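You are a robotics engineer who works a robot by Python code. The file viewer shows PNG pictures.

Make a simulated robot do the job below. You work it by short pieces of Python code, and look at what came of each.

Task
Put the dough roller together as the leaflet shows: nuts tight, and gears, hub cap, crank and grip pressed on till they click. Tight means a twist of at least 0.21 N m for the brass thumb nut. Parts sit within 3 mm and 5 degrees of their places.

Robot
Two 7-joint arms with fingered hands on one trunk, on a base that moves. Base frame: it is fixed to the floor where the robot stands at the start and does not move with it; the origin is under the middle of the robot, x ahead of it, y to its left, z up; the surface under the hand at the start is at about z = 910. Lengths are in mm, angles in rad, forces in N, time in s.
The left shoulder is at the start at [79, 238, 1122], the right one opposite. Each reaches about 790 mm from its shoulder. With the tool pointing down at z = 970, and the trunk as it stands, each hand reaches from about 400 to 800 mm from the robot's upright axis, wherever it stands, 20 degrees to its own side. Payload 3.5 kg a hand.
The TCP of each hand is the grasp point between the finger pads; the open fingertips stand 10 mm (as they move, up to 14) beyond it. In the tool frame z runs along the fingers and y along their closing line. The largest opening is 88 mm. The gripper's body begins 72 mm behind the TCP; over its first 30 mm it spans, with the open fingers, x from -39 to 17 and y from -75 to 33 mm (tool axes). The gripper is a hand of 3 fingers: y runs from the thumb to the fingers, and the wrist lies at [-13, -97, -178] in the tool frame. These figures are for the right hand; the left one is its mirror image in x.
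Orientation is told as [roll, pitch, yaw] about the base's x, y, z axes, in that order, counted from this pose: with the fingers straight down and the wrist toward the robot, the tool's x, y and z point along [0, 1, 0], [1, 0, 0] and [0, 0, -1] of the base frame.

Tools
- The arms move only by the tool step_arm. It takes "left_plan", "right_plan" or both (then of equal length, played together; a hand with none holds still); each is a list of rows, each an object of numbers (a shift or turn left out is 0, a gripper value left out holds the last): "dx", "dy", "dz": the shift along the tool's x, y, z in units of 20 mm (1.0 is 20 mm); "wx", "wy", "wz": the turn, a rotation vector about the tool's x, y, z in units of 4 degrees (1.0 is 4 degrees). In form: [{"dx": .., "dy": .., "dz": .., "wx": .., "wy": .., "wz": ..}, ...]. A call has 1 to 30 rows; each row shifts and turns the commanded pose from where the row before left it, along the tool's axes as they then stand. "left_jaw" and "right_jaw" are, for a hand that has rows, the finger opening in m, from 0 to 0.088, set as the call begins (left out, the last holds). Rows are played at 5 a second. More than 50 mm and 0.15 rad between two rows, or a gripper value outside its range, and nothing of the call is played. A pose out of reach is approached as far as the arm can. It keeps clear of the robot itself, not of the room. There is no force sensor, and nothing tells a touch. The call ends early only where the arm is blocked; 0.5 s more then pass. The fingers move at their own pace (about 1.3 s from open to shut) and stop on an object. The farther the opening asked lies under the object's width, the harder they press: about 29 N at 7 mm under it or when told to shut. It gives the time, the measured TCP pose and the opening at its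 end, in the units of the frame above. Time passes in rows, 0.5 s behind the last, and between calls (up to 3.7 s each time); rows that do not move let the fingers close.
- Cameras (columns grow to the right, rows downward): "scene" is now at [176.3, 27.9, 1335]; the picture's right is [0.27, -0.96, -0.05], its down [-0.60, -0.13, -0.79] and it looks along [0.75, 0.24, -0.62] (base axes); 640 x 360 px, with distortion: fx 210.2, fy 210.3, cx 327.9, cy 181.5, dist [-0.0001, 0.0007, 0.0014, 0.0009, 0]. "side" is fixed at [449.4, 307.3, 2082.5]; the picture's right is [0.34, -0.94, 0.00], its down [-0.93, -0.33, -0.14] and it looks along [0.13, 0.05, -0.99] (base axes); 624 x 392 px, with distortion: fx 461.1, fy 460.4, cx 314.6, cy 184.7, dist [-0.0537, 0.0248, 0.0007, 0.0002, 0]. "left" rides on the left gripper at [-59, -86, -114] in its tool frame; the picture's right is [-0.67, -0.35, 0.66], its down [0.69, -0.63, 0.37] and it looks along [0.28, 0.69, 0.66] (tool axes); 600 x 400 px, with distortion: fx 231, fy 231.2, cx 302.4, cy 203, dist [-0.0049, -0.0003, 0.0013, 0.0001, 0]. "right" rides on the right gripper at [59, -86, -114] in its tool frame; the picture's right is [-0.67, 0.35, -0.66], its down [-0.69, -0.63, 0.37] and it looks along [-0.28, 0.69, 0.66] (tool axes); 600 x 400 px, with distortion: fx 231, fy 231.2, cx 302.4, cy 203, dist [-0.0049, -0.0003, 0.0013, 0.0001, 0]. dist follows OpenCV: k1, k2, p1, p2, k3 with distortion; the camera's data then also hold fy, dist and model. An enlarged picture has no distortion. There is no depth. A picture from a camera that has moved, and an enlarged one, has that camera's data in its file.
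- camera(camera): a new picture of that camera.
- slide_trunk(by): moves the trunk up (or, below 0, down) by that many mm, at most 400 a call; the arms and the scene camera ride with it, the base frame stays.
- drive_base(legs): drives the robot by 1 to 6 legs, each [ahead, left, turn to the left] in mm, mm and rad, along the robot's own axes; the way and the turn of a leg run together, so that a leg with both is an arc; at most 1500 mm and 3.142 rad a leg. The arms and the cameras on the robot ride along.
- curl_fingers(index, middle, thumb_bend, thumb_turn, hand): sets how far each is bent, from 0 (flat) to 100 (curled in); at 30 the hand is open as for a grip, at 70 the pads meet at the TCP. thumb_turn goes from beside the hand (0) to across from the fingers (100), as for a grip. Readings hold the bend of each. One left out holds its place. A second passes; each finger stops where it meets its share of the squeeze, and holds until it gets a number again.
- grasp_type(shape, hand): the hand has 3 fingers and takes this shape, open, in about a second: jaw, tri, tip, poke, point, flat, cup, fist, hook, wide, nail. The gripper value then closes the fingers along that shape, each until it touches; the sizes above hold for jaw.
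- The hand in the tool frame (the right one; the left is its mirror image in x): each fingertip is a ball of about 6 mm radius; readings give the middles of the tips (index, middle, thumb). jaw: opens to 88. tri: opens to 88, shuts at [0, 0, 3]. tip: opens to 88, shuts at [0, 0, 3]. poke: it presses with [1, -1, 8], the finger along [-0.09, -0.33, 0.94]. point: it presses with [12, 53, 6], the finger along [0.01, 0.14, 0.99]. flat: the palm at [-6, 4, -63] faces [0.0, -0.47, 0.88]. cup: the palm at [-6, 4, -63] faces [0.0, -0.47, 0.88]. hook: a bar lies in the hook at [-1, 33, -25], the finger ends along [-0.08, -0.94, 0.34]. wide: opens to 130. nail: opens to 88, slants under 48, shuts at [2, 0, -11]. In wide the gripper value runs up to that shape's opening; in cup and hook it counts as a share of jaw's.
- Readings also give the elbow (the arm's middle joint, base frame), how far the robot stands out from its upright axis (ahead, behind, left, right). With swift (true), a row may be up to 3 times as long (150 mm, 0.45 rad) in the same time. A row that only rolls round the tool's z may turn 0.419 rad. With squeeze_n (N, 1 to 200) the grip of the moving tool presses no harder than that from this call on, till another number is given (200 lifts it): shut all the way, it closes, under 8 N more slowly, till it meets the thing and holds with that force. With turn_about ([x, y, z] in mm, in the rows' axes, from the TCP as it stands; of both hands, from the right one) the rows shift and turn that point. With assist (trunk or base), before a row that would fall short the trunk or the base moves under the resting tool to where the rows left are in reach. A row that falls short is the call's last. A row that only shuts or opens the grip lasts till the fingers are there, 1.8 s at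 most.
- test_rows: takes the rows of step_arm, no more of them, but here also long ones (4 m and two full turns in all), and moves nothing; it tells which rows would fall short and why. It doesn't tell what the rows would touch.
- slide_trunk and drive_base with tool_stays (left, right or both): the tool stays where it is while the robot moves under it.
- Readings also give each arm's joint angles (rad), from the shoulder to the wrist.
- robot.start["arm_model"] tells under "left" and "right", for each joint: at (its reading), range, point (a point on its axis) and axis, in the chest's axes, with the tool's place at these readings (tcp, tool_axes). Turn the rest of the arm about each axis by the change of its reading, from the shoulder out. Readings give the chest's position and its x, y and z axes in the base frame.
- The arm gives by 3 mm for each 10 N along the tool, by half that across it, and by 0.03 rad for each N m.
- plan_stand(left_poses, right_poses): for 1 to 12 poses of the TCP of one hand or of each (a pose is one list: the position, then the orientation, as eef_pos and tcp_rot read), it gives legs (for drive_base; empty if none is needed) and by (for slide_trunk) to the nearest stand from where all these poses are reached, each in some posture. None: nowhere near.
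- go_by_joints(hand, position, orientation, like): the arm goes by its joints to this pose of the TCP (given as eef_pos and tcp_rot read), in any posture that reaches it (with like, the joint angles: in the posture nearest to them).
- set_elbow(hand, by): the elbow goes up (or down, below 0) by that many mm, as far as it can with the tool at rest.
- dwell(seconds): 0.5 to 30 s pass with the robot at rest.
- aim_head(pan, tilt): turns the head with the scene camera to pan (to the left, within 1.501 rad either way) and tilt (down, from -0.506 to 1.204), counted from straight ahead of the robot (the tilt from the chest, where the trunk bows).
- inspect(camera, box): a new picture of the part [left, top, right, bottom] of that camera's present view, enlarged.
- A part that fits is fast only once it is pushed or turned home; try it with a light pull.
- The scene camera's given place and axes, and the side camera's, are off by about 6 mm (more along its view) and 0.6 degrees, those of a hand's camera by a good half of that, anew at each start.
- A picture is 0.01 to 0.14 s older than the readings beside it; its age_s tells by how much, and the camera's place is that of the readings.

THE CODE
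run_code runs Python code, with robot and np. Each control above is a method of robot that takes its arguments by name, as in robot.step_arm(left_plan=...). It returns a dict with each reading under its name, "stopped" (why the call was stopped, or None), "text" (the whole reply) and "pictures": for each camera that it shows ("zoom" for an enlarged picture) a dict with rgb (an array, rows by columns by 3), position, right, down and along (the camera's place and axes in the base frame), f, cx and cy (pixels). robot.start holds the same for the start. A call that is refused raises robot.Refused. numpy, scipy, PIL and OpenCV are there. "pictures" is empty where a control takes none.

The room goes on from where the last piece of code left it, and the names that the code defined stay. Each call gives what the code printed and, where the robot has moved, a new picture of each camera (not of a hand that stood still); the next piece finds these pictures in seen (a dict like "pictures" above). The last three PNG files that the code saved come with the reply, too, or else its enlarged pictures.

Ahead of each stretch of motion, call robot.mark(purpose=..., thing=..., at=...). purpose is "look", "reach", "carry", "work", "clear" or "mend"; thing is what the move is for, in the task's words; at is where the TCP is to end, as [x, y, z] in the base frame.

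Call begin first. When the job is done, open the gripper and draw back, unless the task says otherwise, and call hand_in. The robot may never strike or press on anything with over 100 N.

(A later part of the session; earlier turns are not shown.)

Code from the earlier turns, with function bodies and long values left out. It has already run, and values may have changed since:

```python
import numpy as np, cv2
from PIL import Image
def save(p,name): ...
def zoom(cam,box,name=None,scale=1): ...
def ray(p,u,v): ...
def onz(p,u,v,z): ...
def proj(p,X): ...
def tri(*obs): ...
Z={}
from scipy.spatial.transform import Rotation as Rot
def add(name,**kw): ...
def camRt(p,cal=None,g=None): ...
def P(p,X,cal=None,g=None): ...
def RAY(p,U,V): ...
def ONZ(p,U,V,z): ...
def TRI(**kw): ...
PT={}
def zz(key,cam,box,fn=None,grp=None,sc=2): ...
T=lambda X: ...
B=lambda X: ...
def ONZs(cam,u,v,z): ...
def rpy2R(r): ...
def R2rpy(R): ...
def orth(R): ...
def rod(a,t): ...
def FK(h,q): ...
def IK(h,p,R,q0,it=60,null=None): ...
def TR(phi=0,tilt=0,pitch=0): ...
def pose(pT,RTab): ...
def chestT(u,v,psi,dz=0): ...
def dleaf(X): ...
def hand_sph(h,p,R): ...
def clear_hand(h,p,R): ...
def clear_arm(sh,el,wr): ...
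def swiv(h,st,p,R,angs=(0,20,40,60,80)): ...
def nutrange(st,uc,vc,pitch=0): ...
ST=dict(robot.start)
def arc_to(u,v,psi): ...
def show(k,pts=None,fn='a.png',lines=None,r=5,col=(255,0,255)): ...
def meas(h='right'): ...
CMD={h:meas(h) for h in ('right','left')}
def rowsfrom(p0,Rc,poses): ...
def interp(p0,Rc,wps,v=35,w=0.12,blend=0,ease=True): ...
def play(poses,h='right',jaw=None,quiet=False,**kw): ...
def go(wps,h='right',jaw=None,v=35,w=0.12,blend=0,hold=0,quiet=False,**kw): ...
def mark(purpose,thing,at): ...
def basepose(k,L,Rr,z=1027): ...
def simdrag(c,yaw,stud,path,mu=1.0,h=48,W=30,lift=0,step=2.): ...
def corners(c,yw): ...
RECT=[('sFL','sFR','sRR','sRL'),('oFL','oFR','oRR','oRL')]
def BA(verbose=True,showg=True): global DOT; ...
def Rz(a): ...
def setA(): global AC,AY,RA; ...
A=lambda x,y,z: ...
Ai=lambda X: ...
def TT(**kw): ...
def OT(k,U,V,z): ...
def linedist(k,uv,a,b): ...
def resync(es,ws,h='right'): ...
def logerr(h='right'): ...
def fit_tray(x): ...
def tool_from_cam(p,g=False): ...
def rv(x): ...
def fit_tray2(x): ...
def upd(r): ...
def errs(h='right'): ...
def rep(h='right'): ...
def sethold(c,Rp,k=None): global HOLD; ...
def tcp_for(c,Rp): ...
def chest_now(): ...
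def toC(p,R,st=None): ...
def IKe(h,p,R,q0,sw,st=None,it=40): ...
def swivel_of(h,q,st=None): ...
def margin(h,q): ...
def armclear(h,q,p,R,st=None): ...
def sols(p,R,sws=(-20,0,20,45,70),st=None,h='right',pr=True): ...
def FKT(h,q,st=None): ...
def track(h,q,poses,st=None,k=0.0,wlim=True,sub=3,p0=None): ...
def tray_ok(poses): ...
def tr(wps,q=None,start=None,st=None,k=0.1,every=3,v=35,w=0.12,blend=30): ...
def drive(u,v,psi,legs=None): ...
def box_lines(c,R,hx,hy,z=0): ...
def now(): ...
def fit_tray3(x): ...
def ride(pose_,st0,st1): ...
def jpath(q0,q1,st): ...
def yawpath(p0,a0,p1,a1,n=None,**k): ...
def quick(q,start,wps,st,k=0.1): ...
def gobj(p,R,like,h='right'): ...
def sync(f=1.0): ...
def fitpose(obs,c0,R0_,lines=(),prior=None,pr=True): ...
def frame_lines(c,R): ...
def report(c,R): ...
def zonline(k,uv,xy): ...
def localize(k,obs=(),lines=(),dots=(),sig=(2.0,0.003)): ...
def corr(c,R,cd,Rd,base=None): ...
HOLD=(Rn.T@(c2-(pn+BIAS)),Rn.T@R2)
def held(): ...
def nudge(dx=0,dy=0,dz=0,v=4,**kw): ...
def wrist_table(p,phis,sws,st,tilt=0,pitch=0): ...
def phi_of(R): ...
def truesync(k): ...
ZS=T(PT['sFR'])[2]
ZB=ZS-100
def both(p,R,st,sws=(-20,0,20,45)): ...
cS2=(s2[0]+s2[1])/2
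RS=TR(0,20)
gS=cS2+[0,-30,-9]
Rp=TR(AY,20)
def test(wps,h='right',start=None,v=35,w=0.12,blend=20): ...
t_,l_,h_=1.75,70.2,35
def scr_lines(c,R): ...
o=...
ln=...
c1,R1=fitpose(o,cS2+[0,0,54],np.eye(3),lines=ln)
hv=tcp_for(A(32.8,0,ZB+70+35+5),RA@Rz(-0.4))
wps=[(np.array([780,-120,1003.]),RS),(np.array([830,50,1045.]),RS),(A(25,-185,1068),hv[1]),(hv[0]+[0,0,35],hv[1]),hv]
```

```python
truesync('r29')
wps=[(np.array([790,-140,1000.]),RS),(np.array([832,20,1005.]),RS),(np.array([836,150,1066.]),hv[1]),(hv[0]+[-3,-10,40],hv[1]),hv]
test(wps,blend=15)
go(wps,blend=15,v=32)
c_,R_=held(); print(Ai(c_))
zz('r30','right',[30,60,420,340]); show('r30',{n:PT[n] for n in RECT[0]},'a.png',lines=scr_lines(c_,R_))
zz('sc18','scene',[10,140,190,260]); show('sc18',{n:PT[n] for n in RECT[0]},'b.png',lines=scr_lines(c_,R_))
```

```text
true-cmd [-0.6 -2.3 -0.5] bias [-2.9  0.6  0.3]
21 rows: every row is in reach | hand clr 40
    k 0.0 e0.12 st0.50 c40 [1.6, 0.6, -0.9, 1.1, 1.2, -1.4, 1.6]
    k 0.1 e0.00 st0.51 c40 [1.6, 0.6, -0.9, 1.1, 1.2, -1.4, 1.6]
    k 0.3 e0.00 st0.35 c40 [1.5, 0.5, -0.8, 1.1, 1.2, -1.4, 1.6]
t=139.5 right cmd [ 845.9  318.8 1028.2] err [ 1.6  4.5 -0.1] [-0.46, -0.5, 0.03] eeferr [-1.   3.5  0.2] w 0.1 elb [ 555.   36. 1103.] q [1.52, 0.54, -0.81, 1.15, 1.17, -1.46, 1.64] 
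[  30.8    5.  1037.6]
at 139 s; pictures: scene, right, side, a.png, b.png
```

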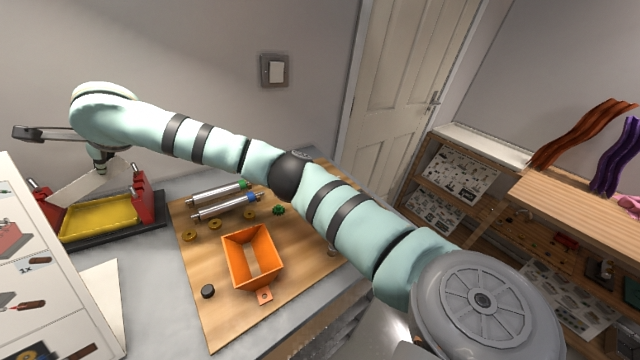

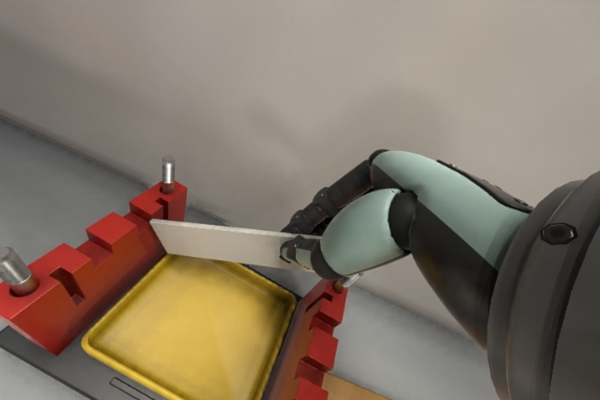

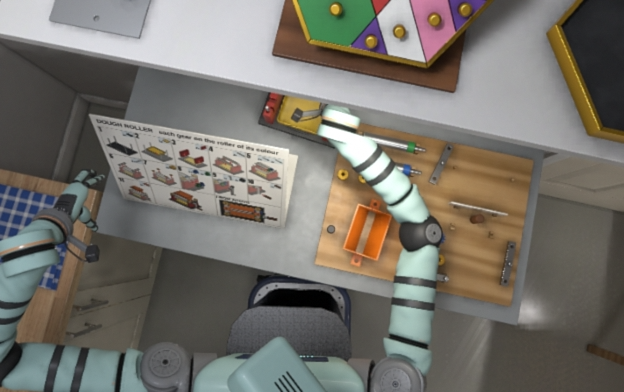

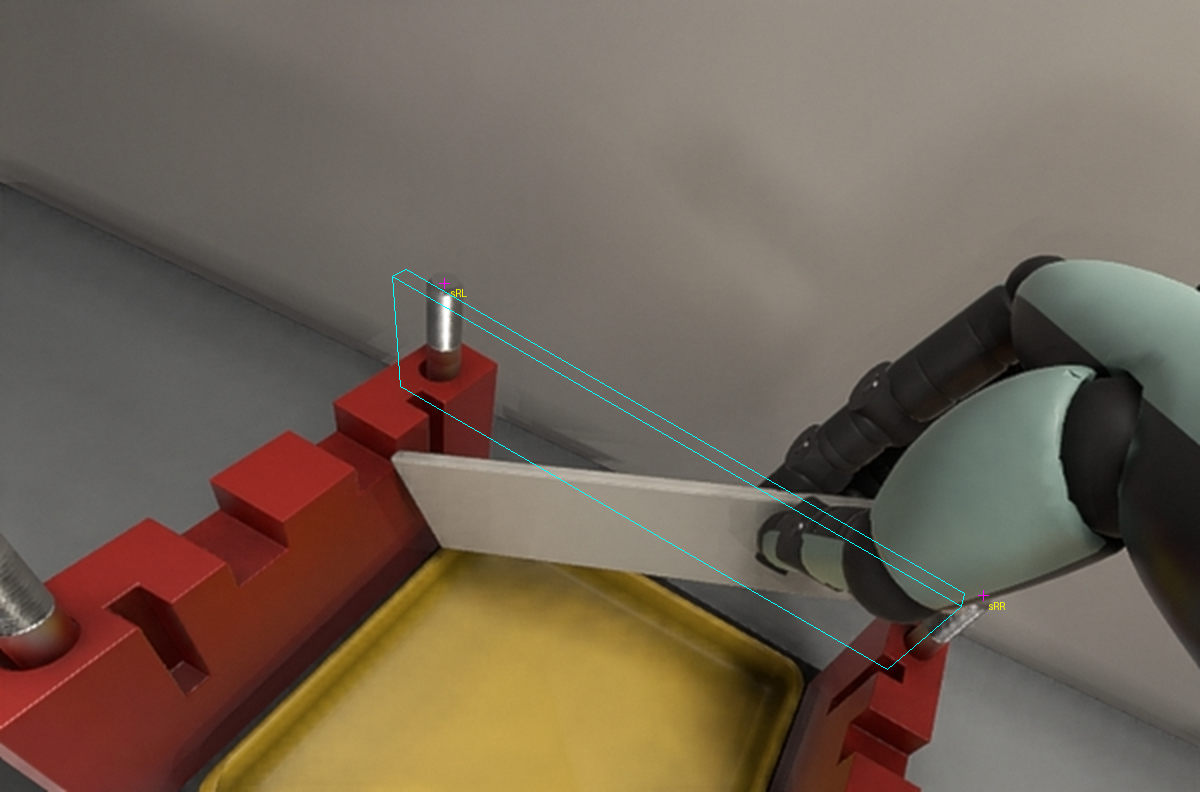

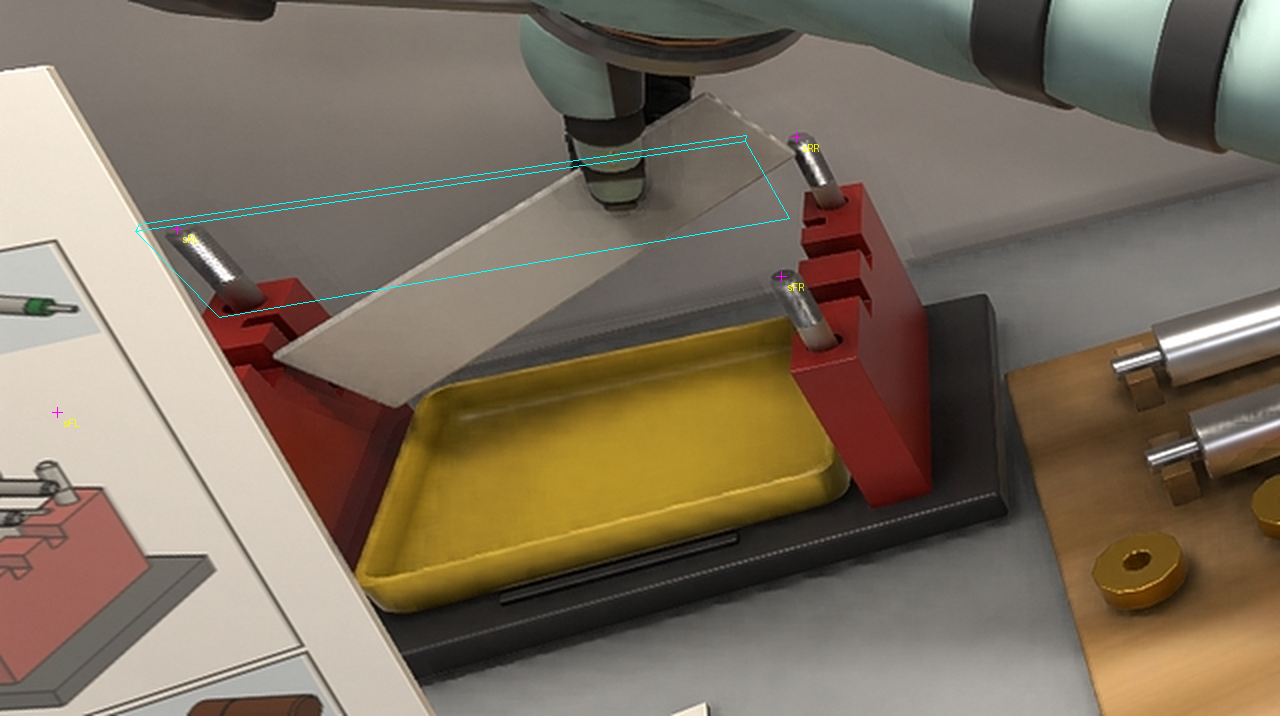

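```python
ZT=ZB+70
FL=lambda x,y,z:A(x-0.7,75.1+y,ZT+z); FR=lambda x,y,z:A(x+0.3,-75.5+y,ZT+z)
localize('r30',obs=[('r30',(445,282),T(PT['sRL'])),('r30',(497,365),FL(55.5,-8.8,0)),('r30',(290,430),FL(8.8,8.8,0)),('r30',(355,468),FL(8.8,-8.8,0)),('r30',(283,522),FL(-8.8,-8.8,0)),('r30',(210,482),FL(-8.8,8.8,0)),('r30',(148,518),FL(-20.1,8.8,0)),('r30',(226,563),FL(-20.1,-8.8,0)),('r30',(934,735),FR(20.1,-8.8,0)),('r30',(867,709),FR(20.1,8.8,0))])
localize('sc18',obs=[('sc18',(800,138),T(PT['sRR'])),('sc18',(785,277),T(PT['sFR'])),('sc18',(182,234),T(PT['sRL'])),('sc18',(1006,372),T(PT['bbl'])),('sc18',(1137,560),T(PT['n1']))])
o=[('r30',(391,461),(-t_,l_,0)),('r30',(440,548),(-t_,l_,-h_)),('sc18',(275,358),(-t_,l_,0)),('sc18',(392,408),(-t_,l_,-h_)),('sc18',(708,95),(-t_,-l_,0)),('sc18',(798,153),(-t_,-l_,-h_))]
ln=[('r30',(410,451),(t_,l_,0),(t_,-l_,0)),('r30',(750,485),(t_,l_,0),(t_,-l_,0)),('r30',(720,585),(-t_,l_,-h_),(-t_,-l_,-h_))]
c1,R1=fitpose(o,c_,RA@rv([-25,0,0]),lines=ln)
def screp(c,R):
    print('  rot in A',np.degrees(Rot.from_matrix(RA.T@R).as_rotvec()).round(2).tolist(),{n:Ai(c+R@np.array(x)).round(1).tolist() for n,x in dict(LB=(0,l_,-h_),LT=(0,l_,0),RB=(0,-l_,-h_),RT=(0,-l_,0)).items()})
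screp(c1,R1); print(Ai(tool_from_cam('r30',True)[0]),ST['right_fingertips'])
zz('sd33','side',[255,85,355,148]); show('sd33',None,'a.png',lines=frame_lines(FL(0,0,0),RA)+frame_lines(FR(0,0,0),RA))
```

```text
loc [-1.4 -1.   0.8] [0.08, -0.06, -0.18] res [-2.  0.  0. -1. -2.  0.  1.  1. -0.  0. -1. -2.  1. -0.  2. -0. -3.  6.  3. -4.]
loc [-1.1  0.3  0.9] [0.16, -0.0, -0.09] res [-1.  1. -0.  0.  0. -2.  1.  2.  1.  0.]
fit [ 843.6  353.4 1024.4] [-0.1, 0.73, 9.62] sd [0.35, 0.16, 0.32, 0.13, 0.4, 0.25] res [-6. -3.  3.  1. -5. -1.  8.  1. -0. -1.  3.  4.  1.  1.  1.]
  rot in A [-25.11, -1.39, 9.62] {'LB': [19.1, 51.3, 962.9], 'LT': [17.0, 66.0, 994.6], 'RB': [41.1, -74.0, 1022.5], 'RT': [39.0, -59.2, 1054.2]}
[  33.9  -27.3 1029. ] [[5.1, 3.6, 3.6], [-8.7, 4.6, 2.0], [0.2, -6.7, 2.2]]
at 139 s; pictures: a.png
```

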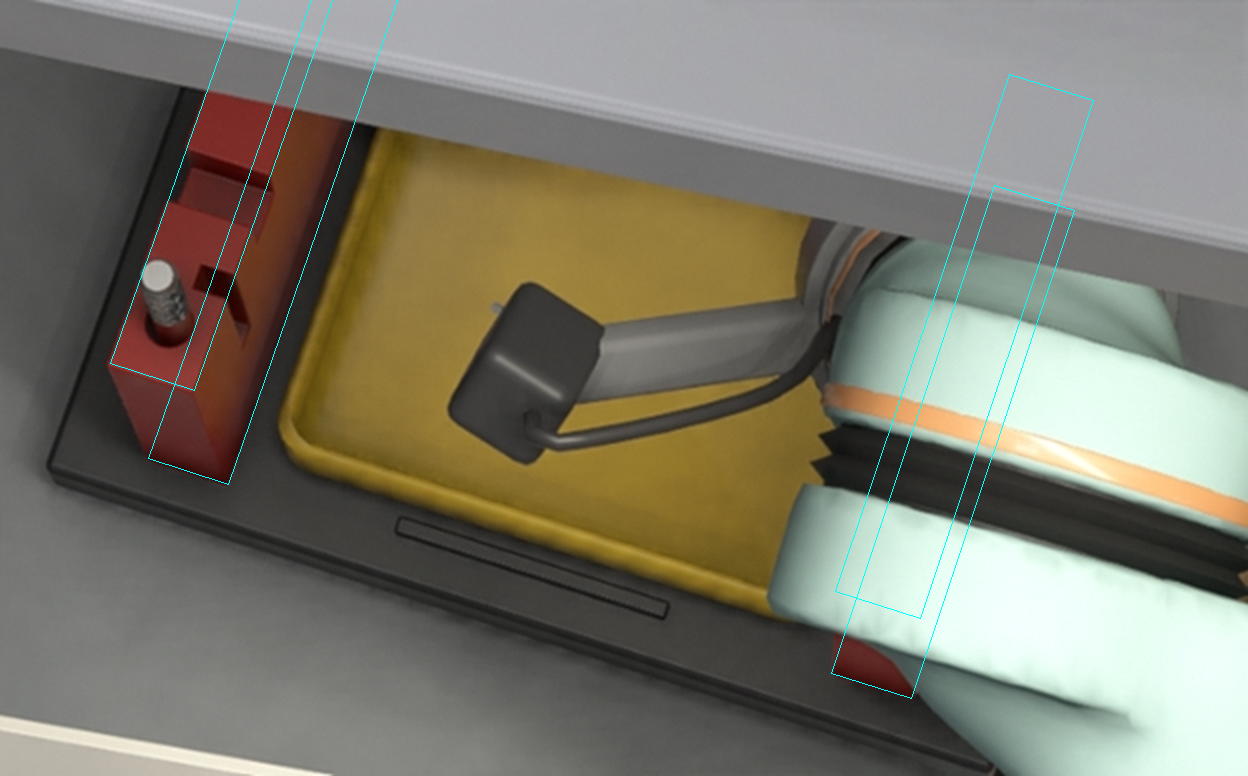

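```python
for cam in ['scene','right']:
    r=robot.camera(camera=cam); upd(r)
    im=Image.fromarray(r['pictures'][cam]['rgb']); im=im.resize((im.width*2,im.height*2),Image.LANCZOS); im.save(cam+'_f.png')
show('r30',fn='a.png',lines=scr_lines(c1,R1))
```

```text
at 139 s; pictures: scene_f.png, right_f.png, a.png
```

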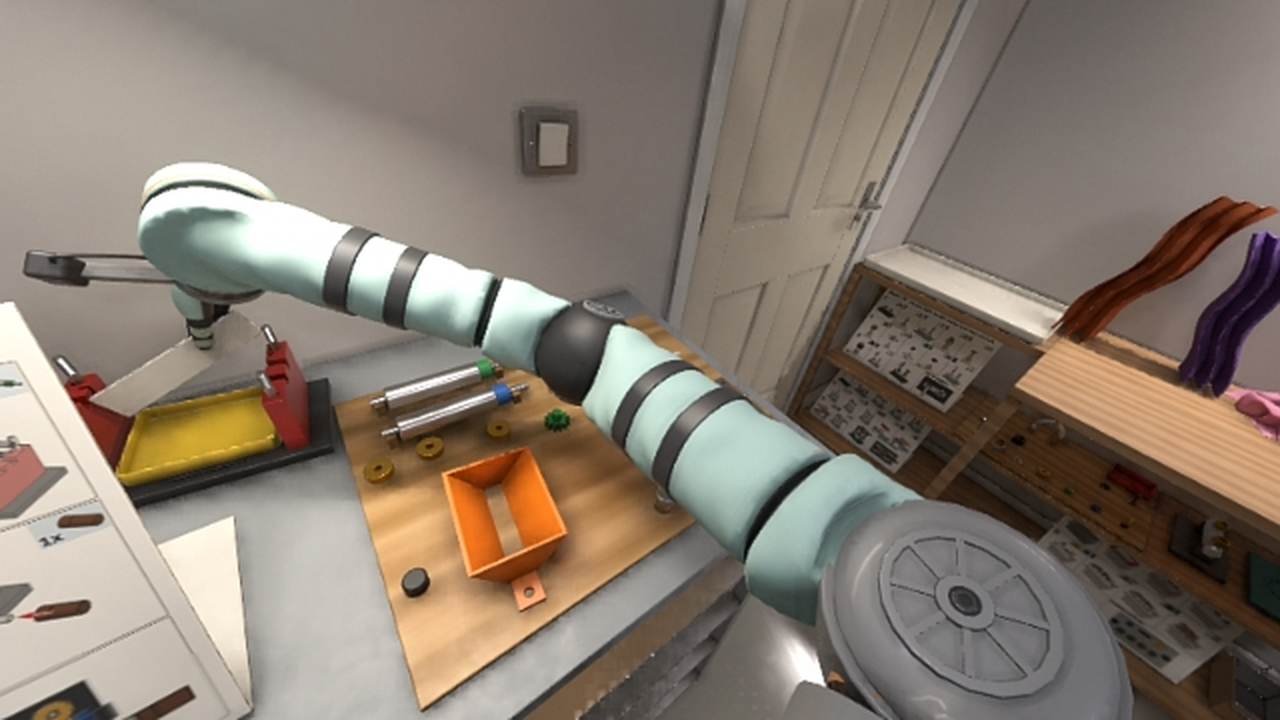

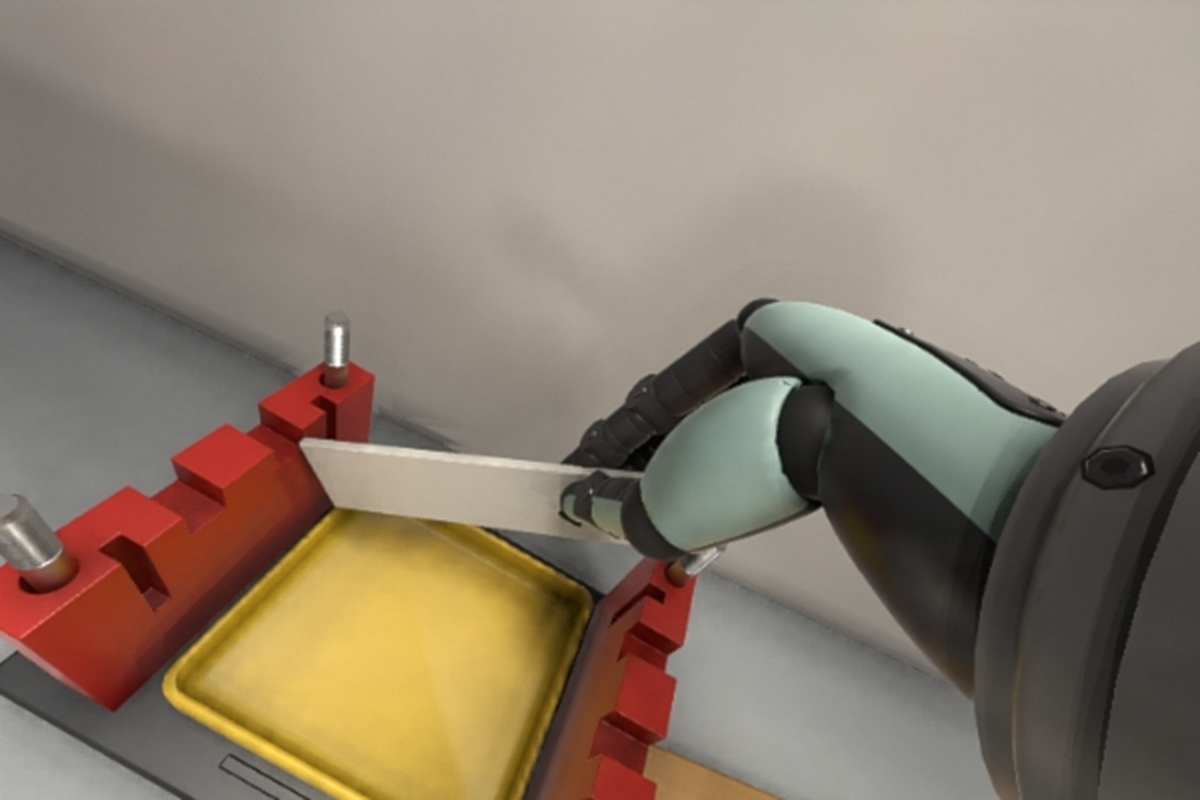

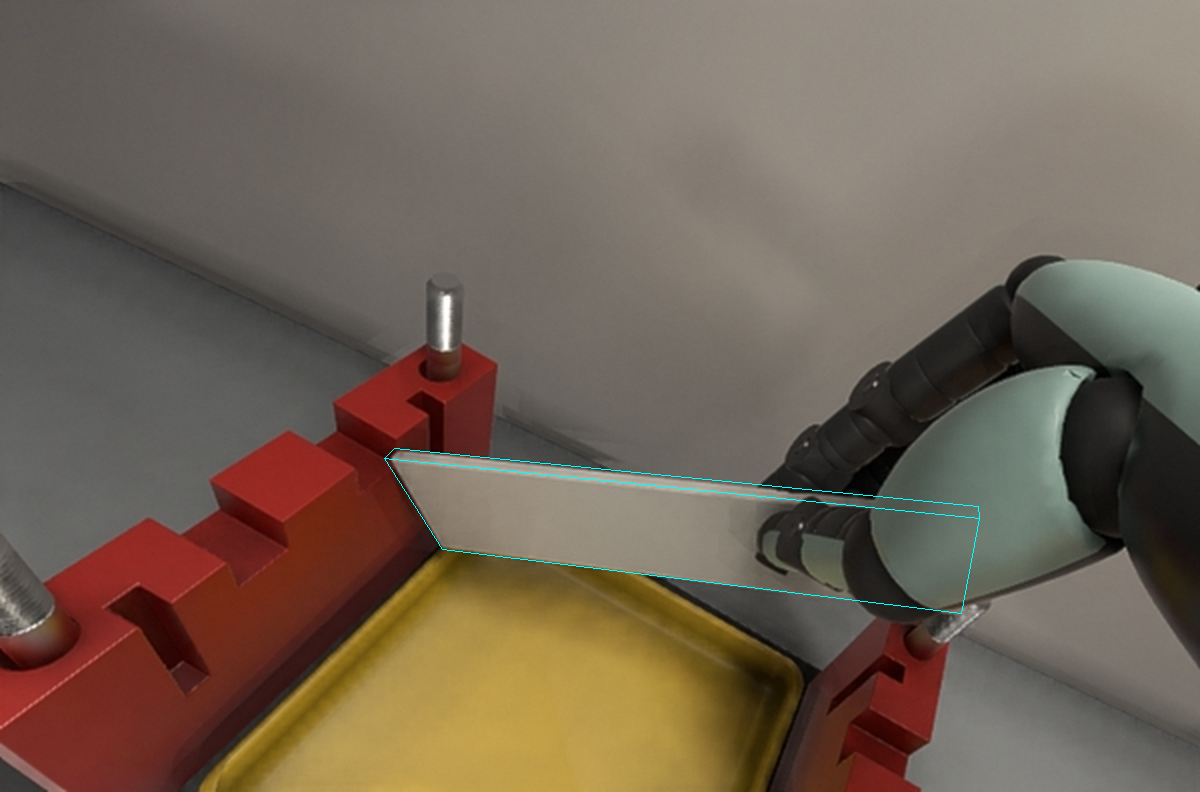

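```python
zz('sc19','scene',[90,135,160,205],'a.png')
ims=[]
for k in ['r27','r28','r29','r30']:
    im=Image.fromarray(Z[k]['rgb']); im=im.resize((600,int(600*im.height/im.width))); ims.append(im); print(k,tool_from_cam(k)[0],Ai(tool_from_cam(k)[0]),np.degrees(Rot.from_matrix(RA.T@tool_from_cam(k)[1]@TR(0,0).T).as_rotvec()).round(1))
W=Image.new('RGB',(1200,900))
for i,im in enumerate(ims): W.paste(im,((i%2)*600,(i//2)*450))
W.save('b.png')
zz('r31','right',[260,210,380,320],'c.png')
```

```text
r27 [ 805.5  281.9 1074.2] [  -2.3  -71.7 1074.2] [-1.3  0.3 91.8]
r28 [ 607.1 -152.8 1022. ] [-153.7 -525.  1022. ] [20.   0.9  5.7]
r29 [ 607.  -156.8  999.2] [-153.4 -529.   999.2] [20.1  1.1  6.1]
r30 [ 847.5  323.4 1028.1] [  35.1  -26.1 1028.1] [21.9 -5.4  1.6]
at 139 s; pictures: a.png, b.png, c.png
```

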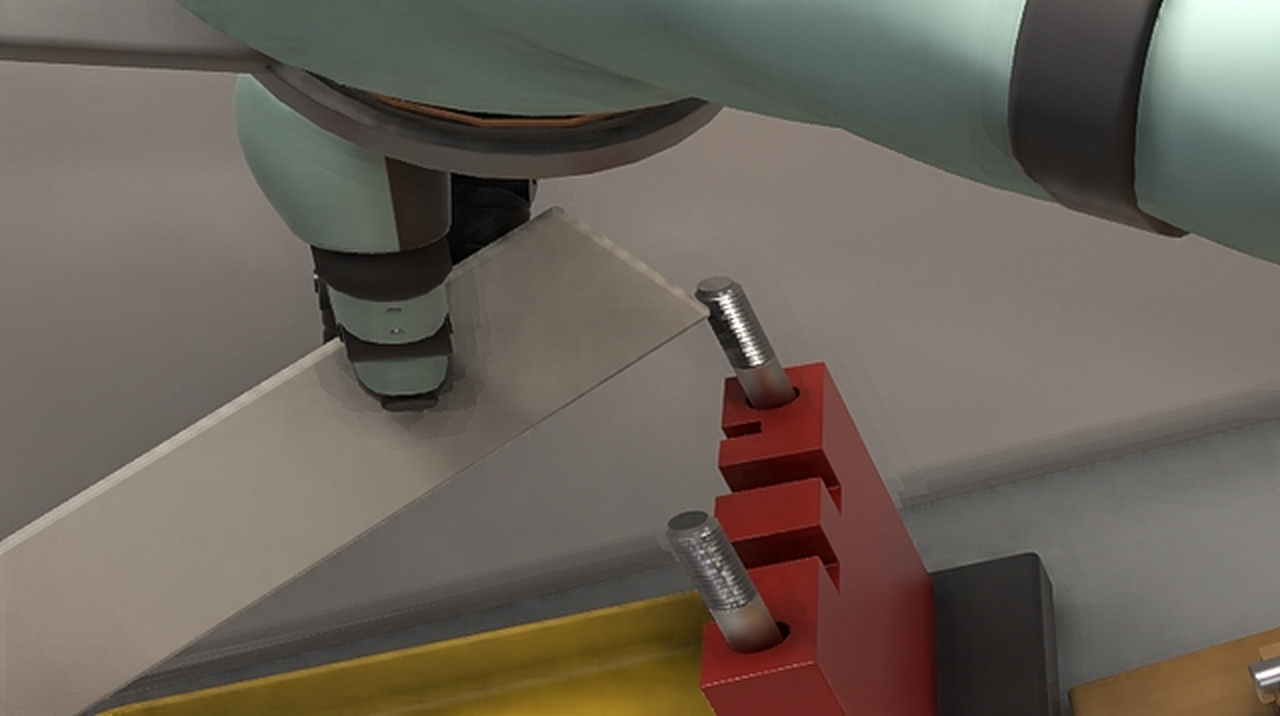

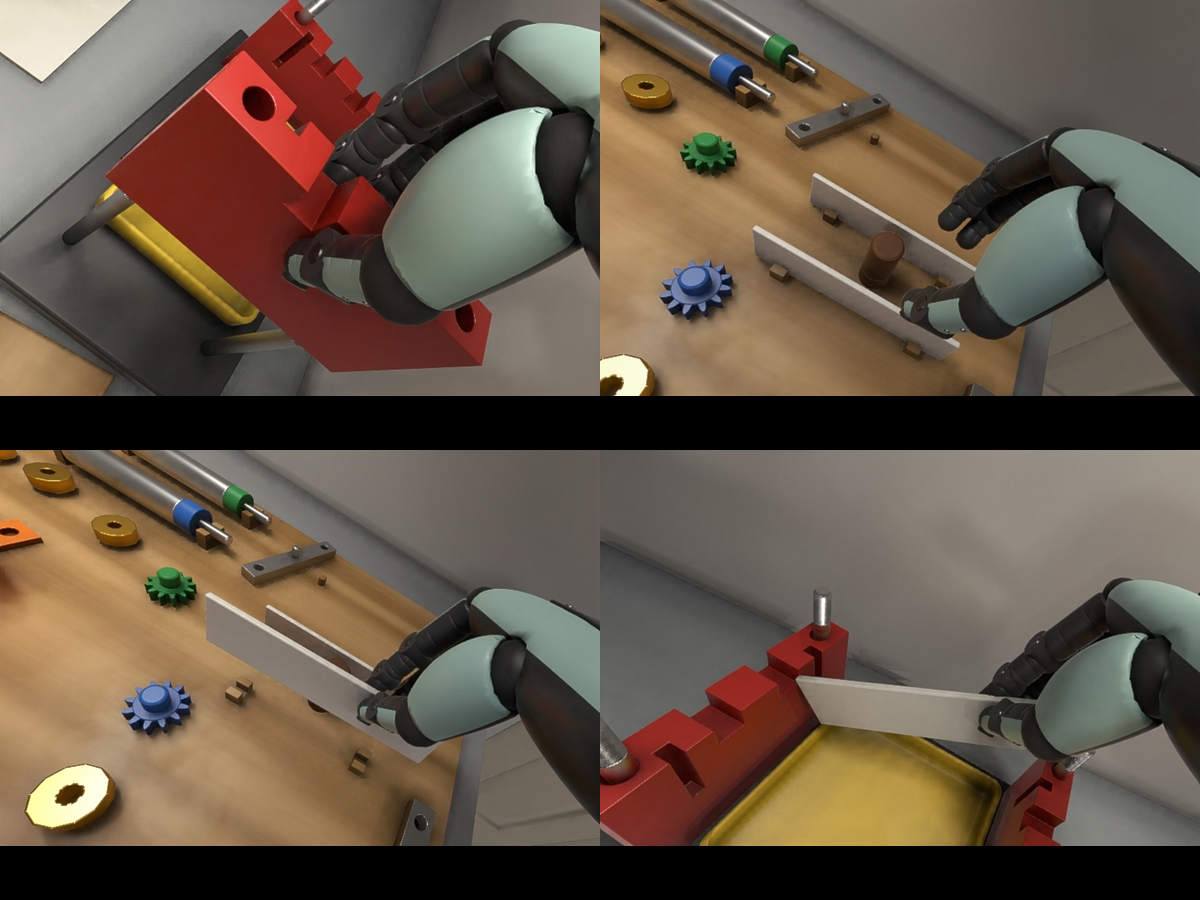

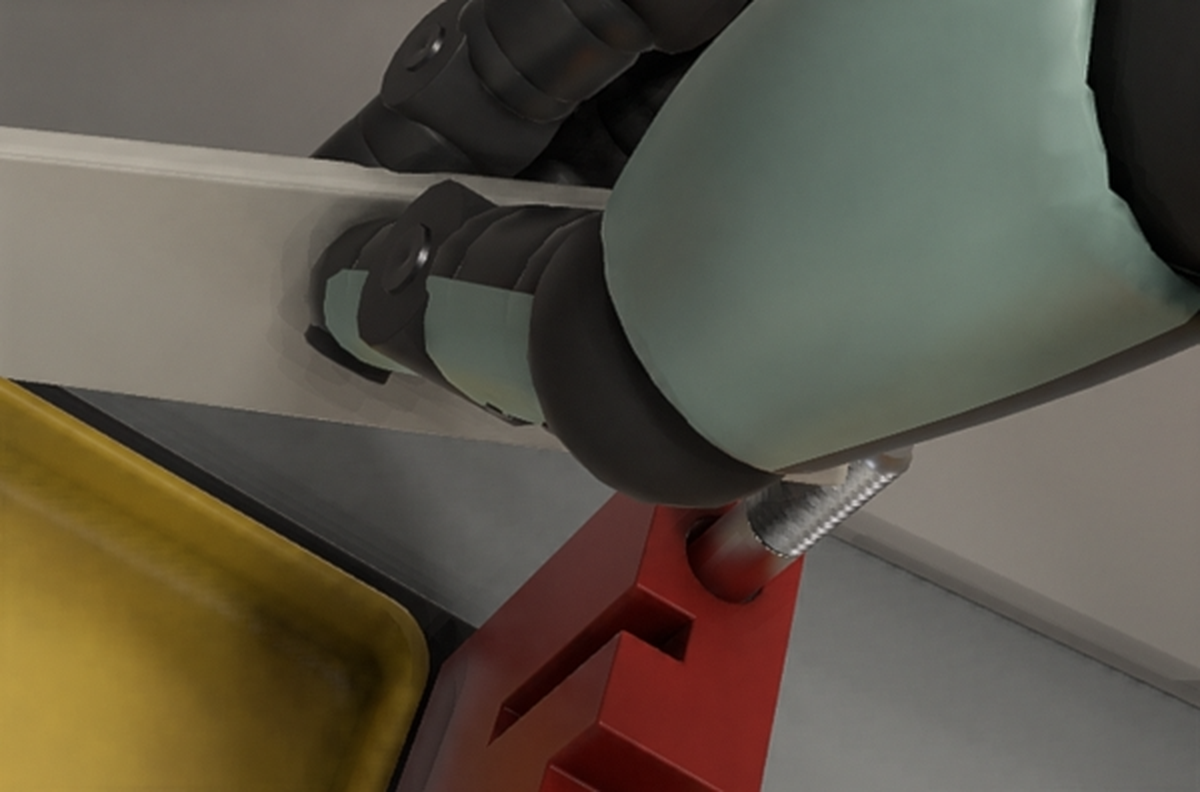

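```python
print(Ai(TT(sc19=(708,315),r31=(843,483))[0]))
print('old hold',HOLD[0],np.degrees(Rot.from_matrix(HOLD[1]).as_rotvec()))
H_old=HOLD
sethold(c1,R1,'r30'); print('new',HOLD[0],'drot in tool',np.degrees(Rot.from_matrix(HOLD[1]@H_old[1].T).as_rotvec()))
def dbox(X,c,h):
    d=np.abs(X-np.array(c))-np.array(h); return np.linalg.norm(np.maximum(d,0),axis=1)+np.minimum(d.max(1),0)
def dcyl(X,c,r,z0,z1):
    d=np.stack([np.linalg.norm(X[:,:2]-np.array(c),axis=1)-r,np.abs(X[:,2]-(z0+z1)/2)-(z1-z0)/2],1); return np.linalg.norm(np.maximum(d,0),axis=1)+np.minimum(d.max(1),0)
def dasm(Xt):
    X=(np.atleast_2d(Xt)-AC)@RA
    fr=np.minimum(dbox(X,(-0.7,75.1,962.6),(55.5,8.8,35)),dbox(X,(0.3,-75.5,962.6),(55.5,8.8,35)))
    st=np.min([dcyl(X,(a*44,b*75),4,ZB,ZS) for a in(1,-1) for b in(1,-1)],0)
    return fr,st
SP=np.array([(a*t_,y,z) for a in(1,-1) for y in np.linspace(-l_,l_,29) for z in (0,-h_/2,-h_)])
def scr_pose(LBpt,th):
    R=RA@rv([-th,0,0]); return A(*LBpt)-R@np.array([0,l_,-h_]),R
cd,Rd=scr_pose((32.3,67.8,ZT+7),7)
screp(cd,Rd)
pf,Rf=corr(c1,R1,cd,Rd)
p0,R0c=CMD['right']
print(p0,pf,np.degrees(Rot.from_matrix(RA.T@Rf@TR(0,0).T).as_rotvec()))
Dr=Rot.from_matrix(Rf@R0c.T).as_rotvec()
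def mid(f,dp): return (p0+(pf-p0)*f+RA@np.array(dp,float),Rot.from_rotvec(Dr*f).as_matrix()@R0c)
wps=[mid(0.1,(-2,-2,10)),mid(0.7,(-2,-3,16)),mid(0.95,(0,0,8)),(pf,Rf)]
for p,R in interp(p0,R0c,wps,v=8,w=0.05,blend=4):
    D=R@R0c.T; c=p+D@(c1-p0); Rs=D@R1; fr,st=dasm(c+SP@Rs.T); X,r=hand_sph('right',p,R); f2,s2=dasm(X)
    print(Ai(p).round(1),'scr',fr.min().round(1),st.min().round(1),'hand',(np.minimum(f2,s2)-r).min().round(0),'LB',Ai(c+Rs@[0,l_,-h_]).round(1))
test(wps,v=8,w=0.05,blend=4)
```

```text
[  37.   -73.6 1025.3]
old hold [32.  -0.1  2.9] [115.1 118.8  28. ]
new [27.  -6.2 15.2] drot in tool [  4.2 -23.8 -11.7]
  rot in A [-7.0, -0.0, -0.0] {'LB': [32.3, 67.8, 1004.6], 'LT': [32.3, 72.1, 1039.3], 'RB': [32.3, -71.6, 1021.7], 'RT': [32.3, -67.3, 1056.4]}
[ 845.9  318.8 1028.2] [ 844.3  318.1 1040.8] [39.9 -6.2 -9.2]
[  33.3  -31.4 1031.9] scr 1.6 -1.8 hand 29.0 LB [ 18.9  51.3 967.4]
[  32.1  -32.7 1038.6] scr 7.6 2.8 hand 33.0 LB [ 18.5  51.5 975.8]
[  31.6  -33.2 1042.3] scr 6.3 5.0 hand 34.0 LB [ 19.8  53.8 983. ]
[  31.4  -33.5 1045.3] scr 9.8 6.6 hand 35.0 LB [ 21.4  56.1 989.7]
[  31.2  -33.9 1048.2] scr 8.0 8.3 hand 37.0 LB [ 23.1  58.1 996.4]
[  31.   -34.2 1051.2] scr 8.4 10.1 hand 38.0 LB [  24.9   60.  1003.3]
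[  31.2  -33.8 1051.9] scr 11.1 10.0 hand 37.0 LB [  27.1   62.4 1008. ]
[  32.1  -32.4 1049.5] scr 12.0 7.2 hand 34.0 LB [  30.    65.6 1009.6]
[  32.5  -31.7 1044.5] scr 9.9 6.3 hand 29.0 LB [  31.9   67.5 1007.5]
[  32.4  -31.7 1040.8] scr 7.0 6.5 hand 25.0 LB [  32.3   67.8 1004.6]
10 rows: every row is in reach | hand clr 41
    k 0.0 e0.00 st0.09 c42 [1.4, 0.6, -0.7, 1.3, 1.0, -1.4, 2.0]
    k 0.1 e0.00 st0.09 c42 [1.4, 0.6, -0.7, 1.3, 1.0, -1.4, 2.0]
    k 0.3 e0.00 st0.08 c42 [1.4, 0.6, -0.7, 1.3, 1.0, -1.4, 1.9]
at 139 s; pictures: scene, side
```

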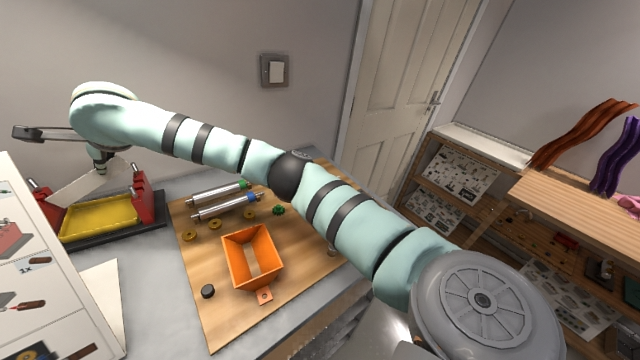

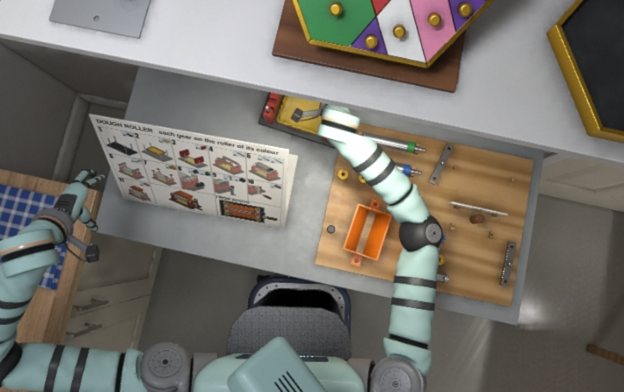

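```python
mark('mend','scraper',pf)
go(wps,v=9,w=0.06,blend=4)
zz('r32','right',[100,100,400,350],'a.png')
zz('sc20','scene',[15,130,165,230],'b.png')
D=CMD['right'][1]@R0c.T; c2=CMD['right'][0]+D@(c1-p0); R2=D@R1
show('r32',fn='c.png',lines=scr_lines(c2,R2),pts=[B(x) for x in [FL(33+2.6,-8.8,0),FL(33-2.6,-8.8,0),FL(-33+2.6,-8.8,0),FL(-33-2.6,-8.8,0),FR(33+2.6,8.8,0),FR(33-2.6,8.8,0),A(44,75,ZS),A(44,-75,ZS),A(-44,75,ZS)]])
```

```text
t=142.3 right cmd [ 844.3  318.1 1040.8] err [-0.3  1.4  0. ] [-0.0, -0.14, -0.14] eeferr [-1.6  1.6  0.8] w 0.1 elb [ 548.    5. 1070.] q [1.4, 0.6, -0.72, 1.34, 1.04, -1.38, 1.98]
at 142 s; pictures: scene, right, side, a.png, b.png, c.png
```

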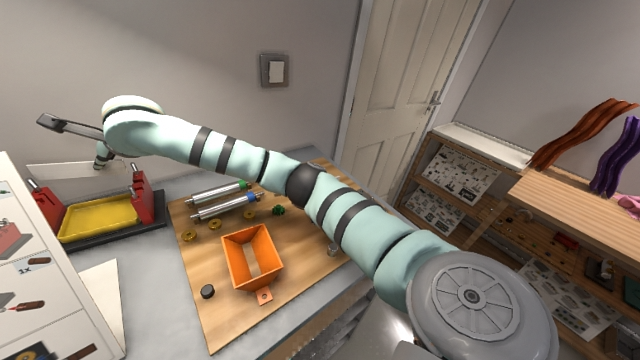

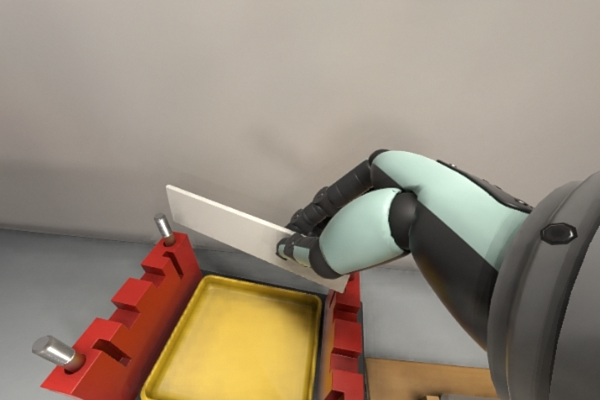

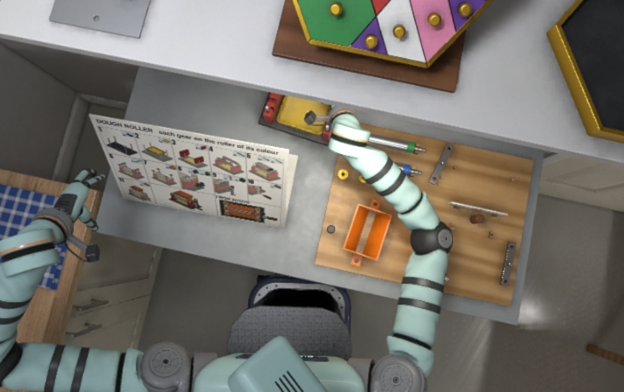

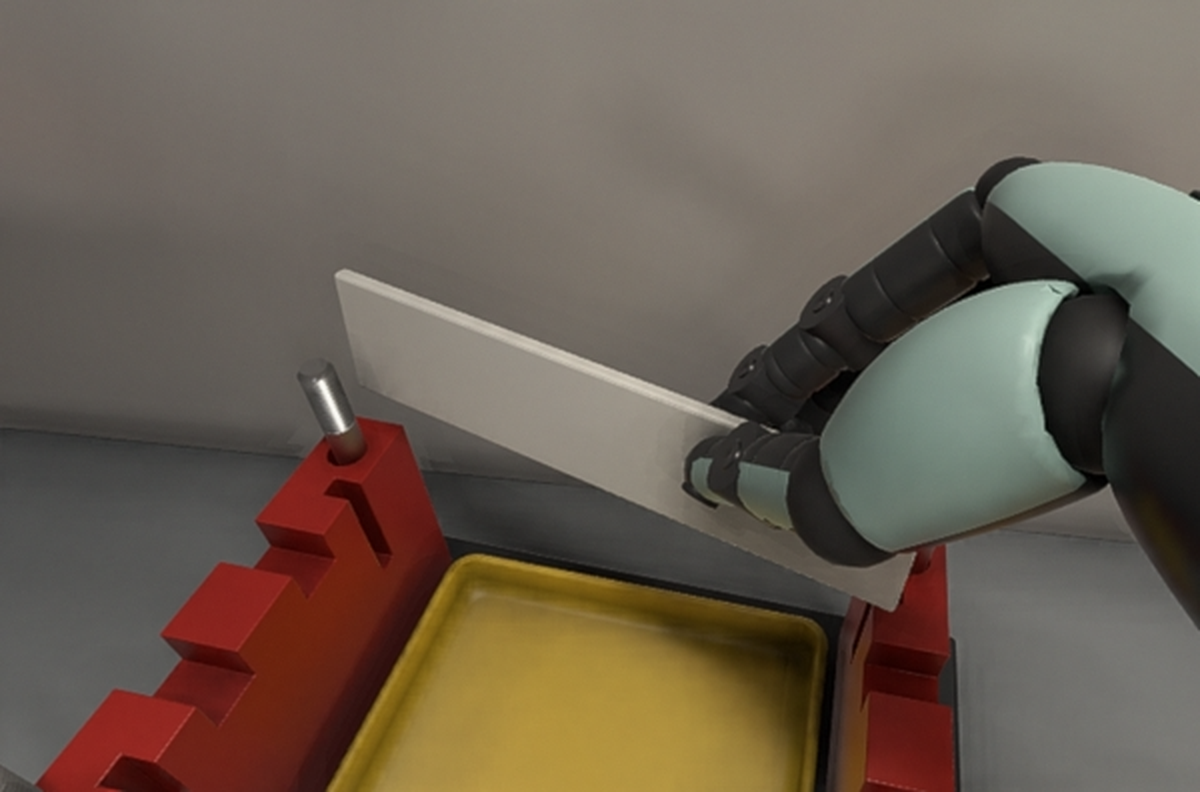

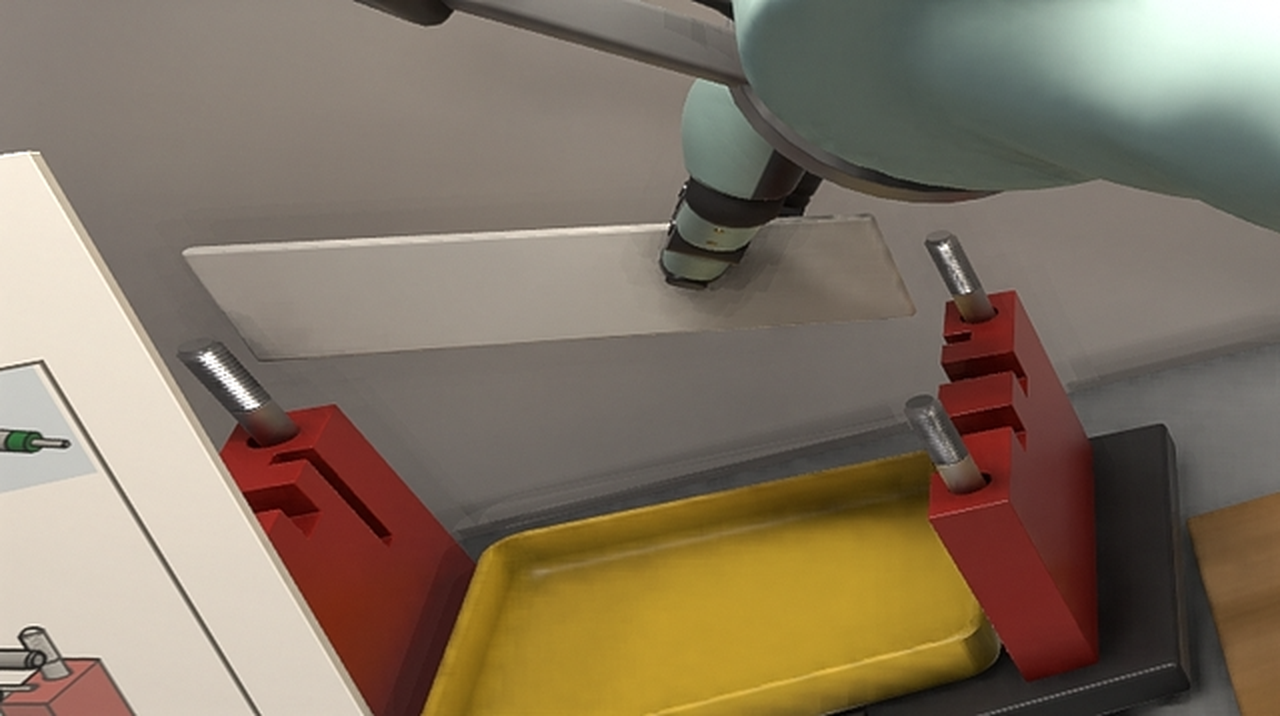

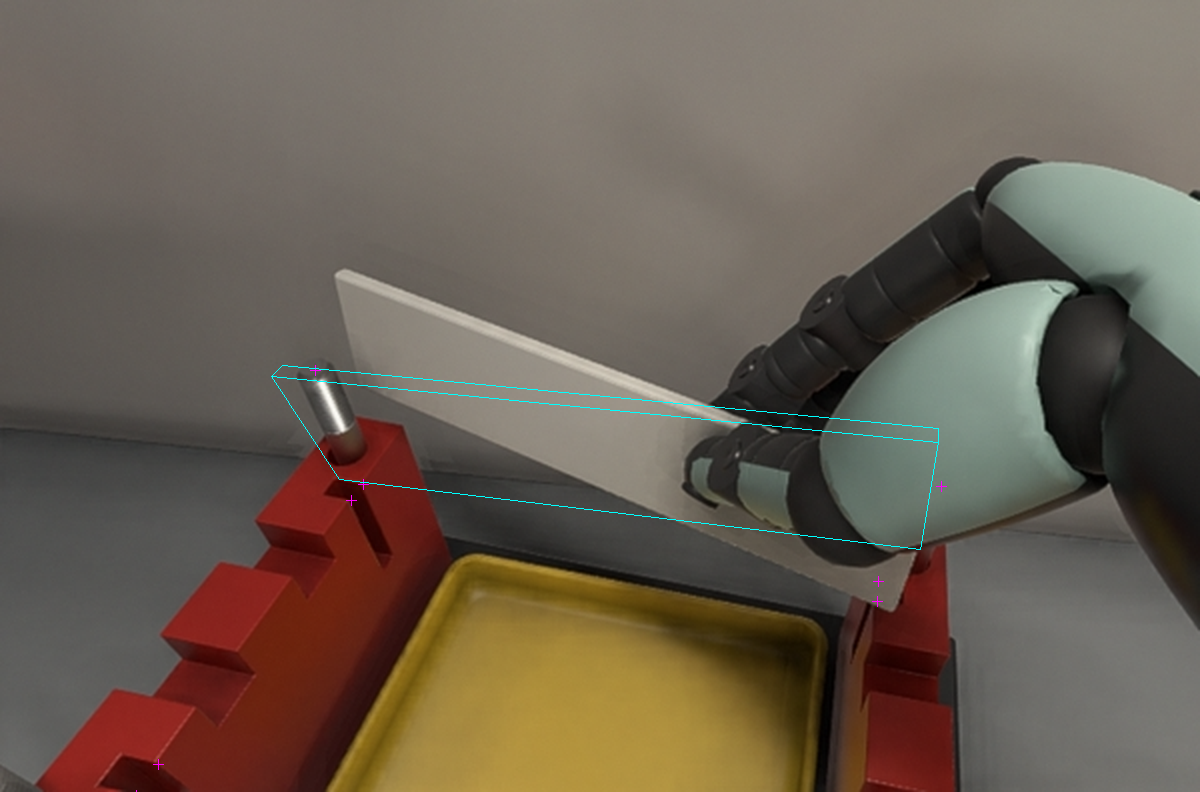

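```python
localize('r32',obs=[('r32',(315,368),A(44,75,ZS)),('r32',(403,426),FL(55.5,-8.8,0)),('r32',(257,521),FL(20.05,8.8,0)),('r32',(325,533),FL(20.05,-8.8,0)),('r32',(218,563),FL(8.75,8.8,0)),('r32',(163,634),FL(-8.75,8.8,0)),('r32',(238,653),FL(-8.75,-8.8,0)),('r32',(293,576),FL(8.75,-8.8,0)),('r32',(195,707),FL(-20.05,-8.8,0)),('r32',(114,689),FL(-20.05,8.8,0)),
 ('r32',(874,644),FR(20.05,8.8,0)),('r32',(948,654),FR(20.05,-8.8,0)),('r32',(871,692),FR(8.75,8.8,0)),('r32',(952,707),FR(8.75,-8.8,0))])
localize('sc20',obs=[('sc20',(939,238),A(44,-75,ZS)),('sc20',(920,403),A(-44,-75,ZS)),('sc20',(198,349),A(44,75,ZS)),('sc20',(1015,292),FR(55.5,-8.8,0)),('sc20',(1007,501),FR(-55.5,-8.8,0)),('sc20',(930,518),FR(-55.5,8.8,0)),('sc20',(333,405),FL(55.5,-8.8,0)),('sc20',(1097,661),FR(-55.5,-8.8,-70))])
c2,R2=fitpose([('r32',(334,276),(-t_,l_,0)),('r32',(344,269),(t_,l_,0)),('r32',(360,383),(-t_,l_,-h_)),('r32',(893,612),(-t_,-l_,-h_)),('sc20',(183,254),(-t_,l_,0)),('sc20',(262,361),(-t_,l_,-h_)),('sc20',(914,315),(-t_,-l_,-h_)),('sc20',(872,217),(-t_,-l_,0))],c2,R2,
 lines=[('r32',(700,404),(t_,l_,0),(t_,-l_,0)),('r32',(914,556),(-t_,-l_,0),(-t_,-l_,-h_))])
screp(c2,R2)
show('r32',fn='a.png',lines=scr_lines(c2,R2)); show('sc20',fn='b.png',lines=scr_lines(c2,R2))
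sethold(c2,R2,'r32'); print('new',HOLD[0],'drot in tool',np.degrees(Rot.from_matrix(HOLD[1]@H_old[1].T).as_rotvec()))
print({k:v for k,v in ST.items() if 'right' in k})
```

```text
loc [-0.3 -0.3 -0.3] [-0.05, -0.04, -0.05] res [-1.  1. -0. -0. -2. -0. -2.  2.  3. -1. -3.  1. -0. -2. -1.  1.  2. -1.  2. -1. -1. -3.  2.  3. -0. -1. -0.  1.]
loc [-1.5  1.4  0.9] [0.02, -0.02, -0.14] res [-1.  0.  1.  1. -2. -0.  1. -2.  0. -1. -3. -0.  3. -0.  1.  2.]
fit [ 853.4  348.6 1050.9] [8.24, 2.97, -13.33] sd [0.2, 0.1, 0.16, 0.12, 0.34, 0.11] res [-3. -3. -1. -3.  3.  6. -1. -0. -3. -3.  4.  3.  4.  5. -2.  1.  4. -0.]
  rot in A [0.91, 4.63, -13.06] {'LB': [51.5, 68.9, 1016.5], 'LT': [54.2, 68.0, 1051.4], 'RB': [19.7, -67.9, 1015.6], 'RT': [22.4, -68.7, 1050.5]}
new [30.5  1.3 12.3] drot in tool [  1.3 -17.6   2.6]
{'right_eef_pos': [795.2, 424.1, 1041.6], 'right_tcp_rot': [0.701, -0.048, -0.163], 'right_gripper_width': 0.1, 'right_shape': 'wide', 'right_bend': [70.0, 71.0, 69.0, 100.0], 'right_fingertips': [[4.5, 3.7, 4.2], [-6.7, 2.8, 1.5], [1.9, -5.9, 2.4]], 'right_joint angles': [1.398, 0.599, -0.724, 1.342, 1.037, -1.379, 1.977], 'right_elbow': [542.7, 74.6, 1070.5], "right joints allow a turn about the tool's z of": [1.222, -0.873]}
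at 142 s; pictures: a.png, b.png
```

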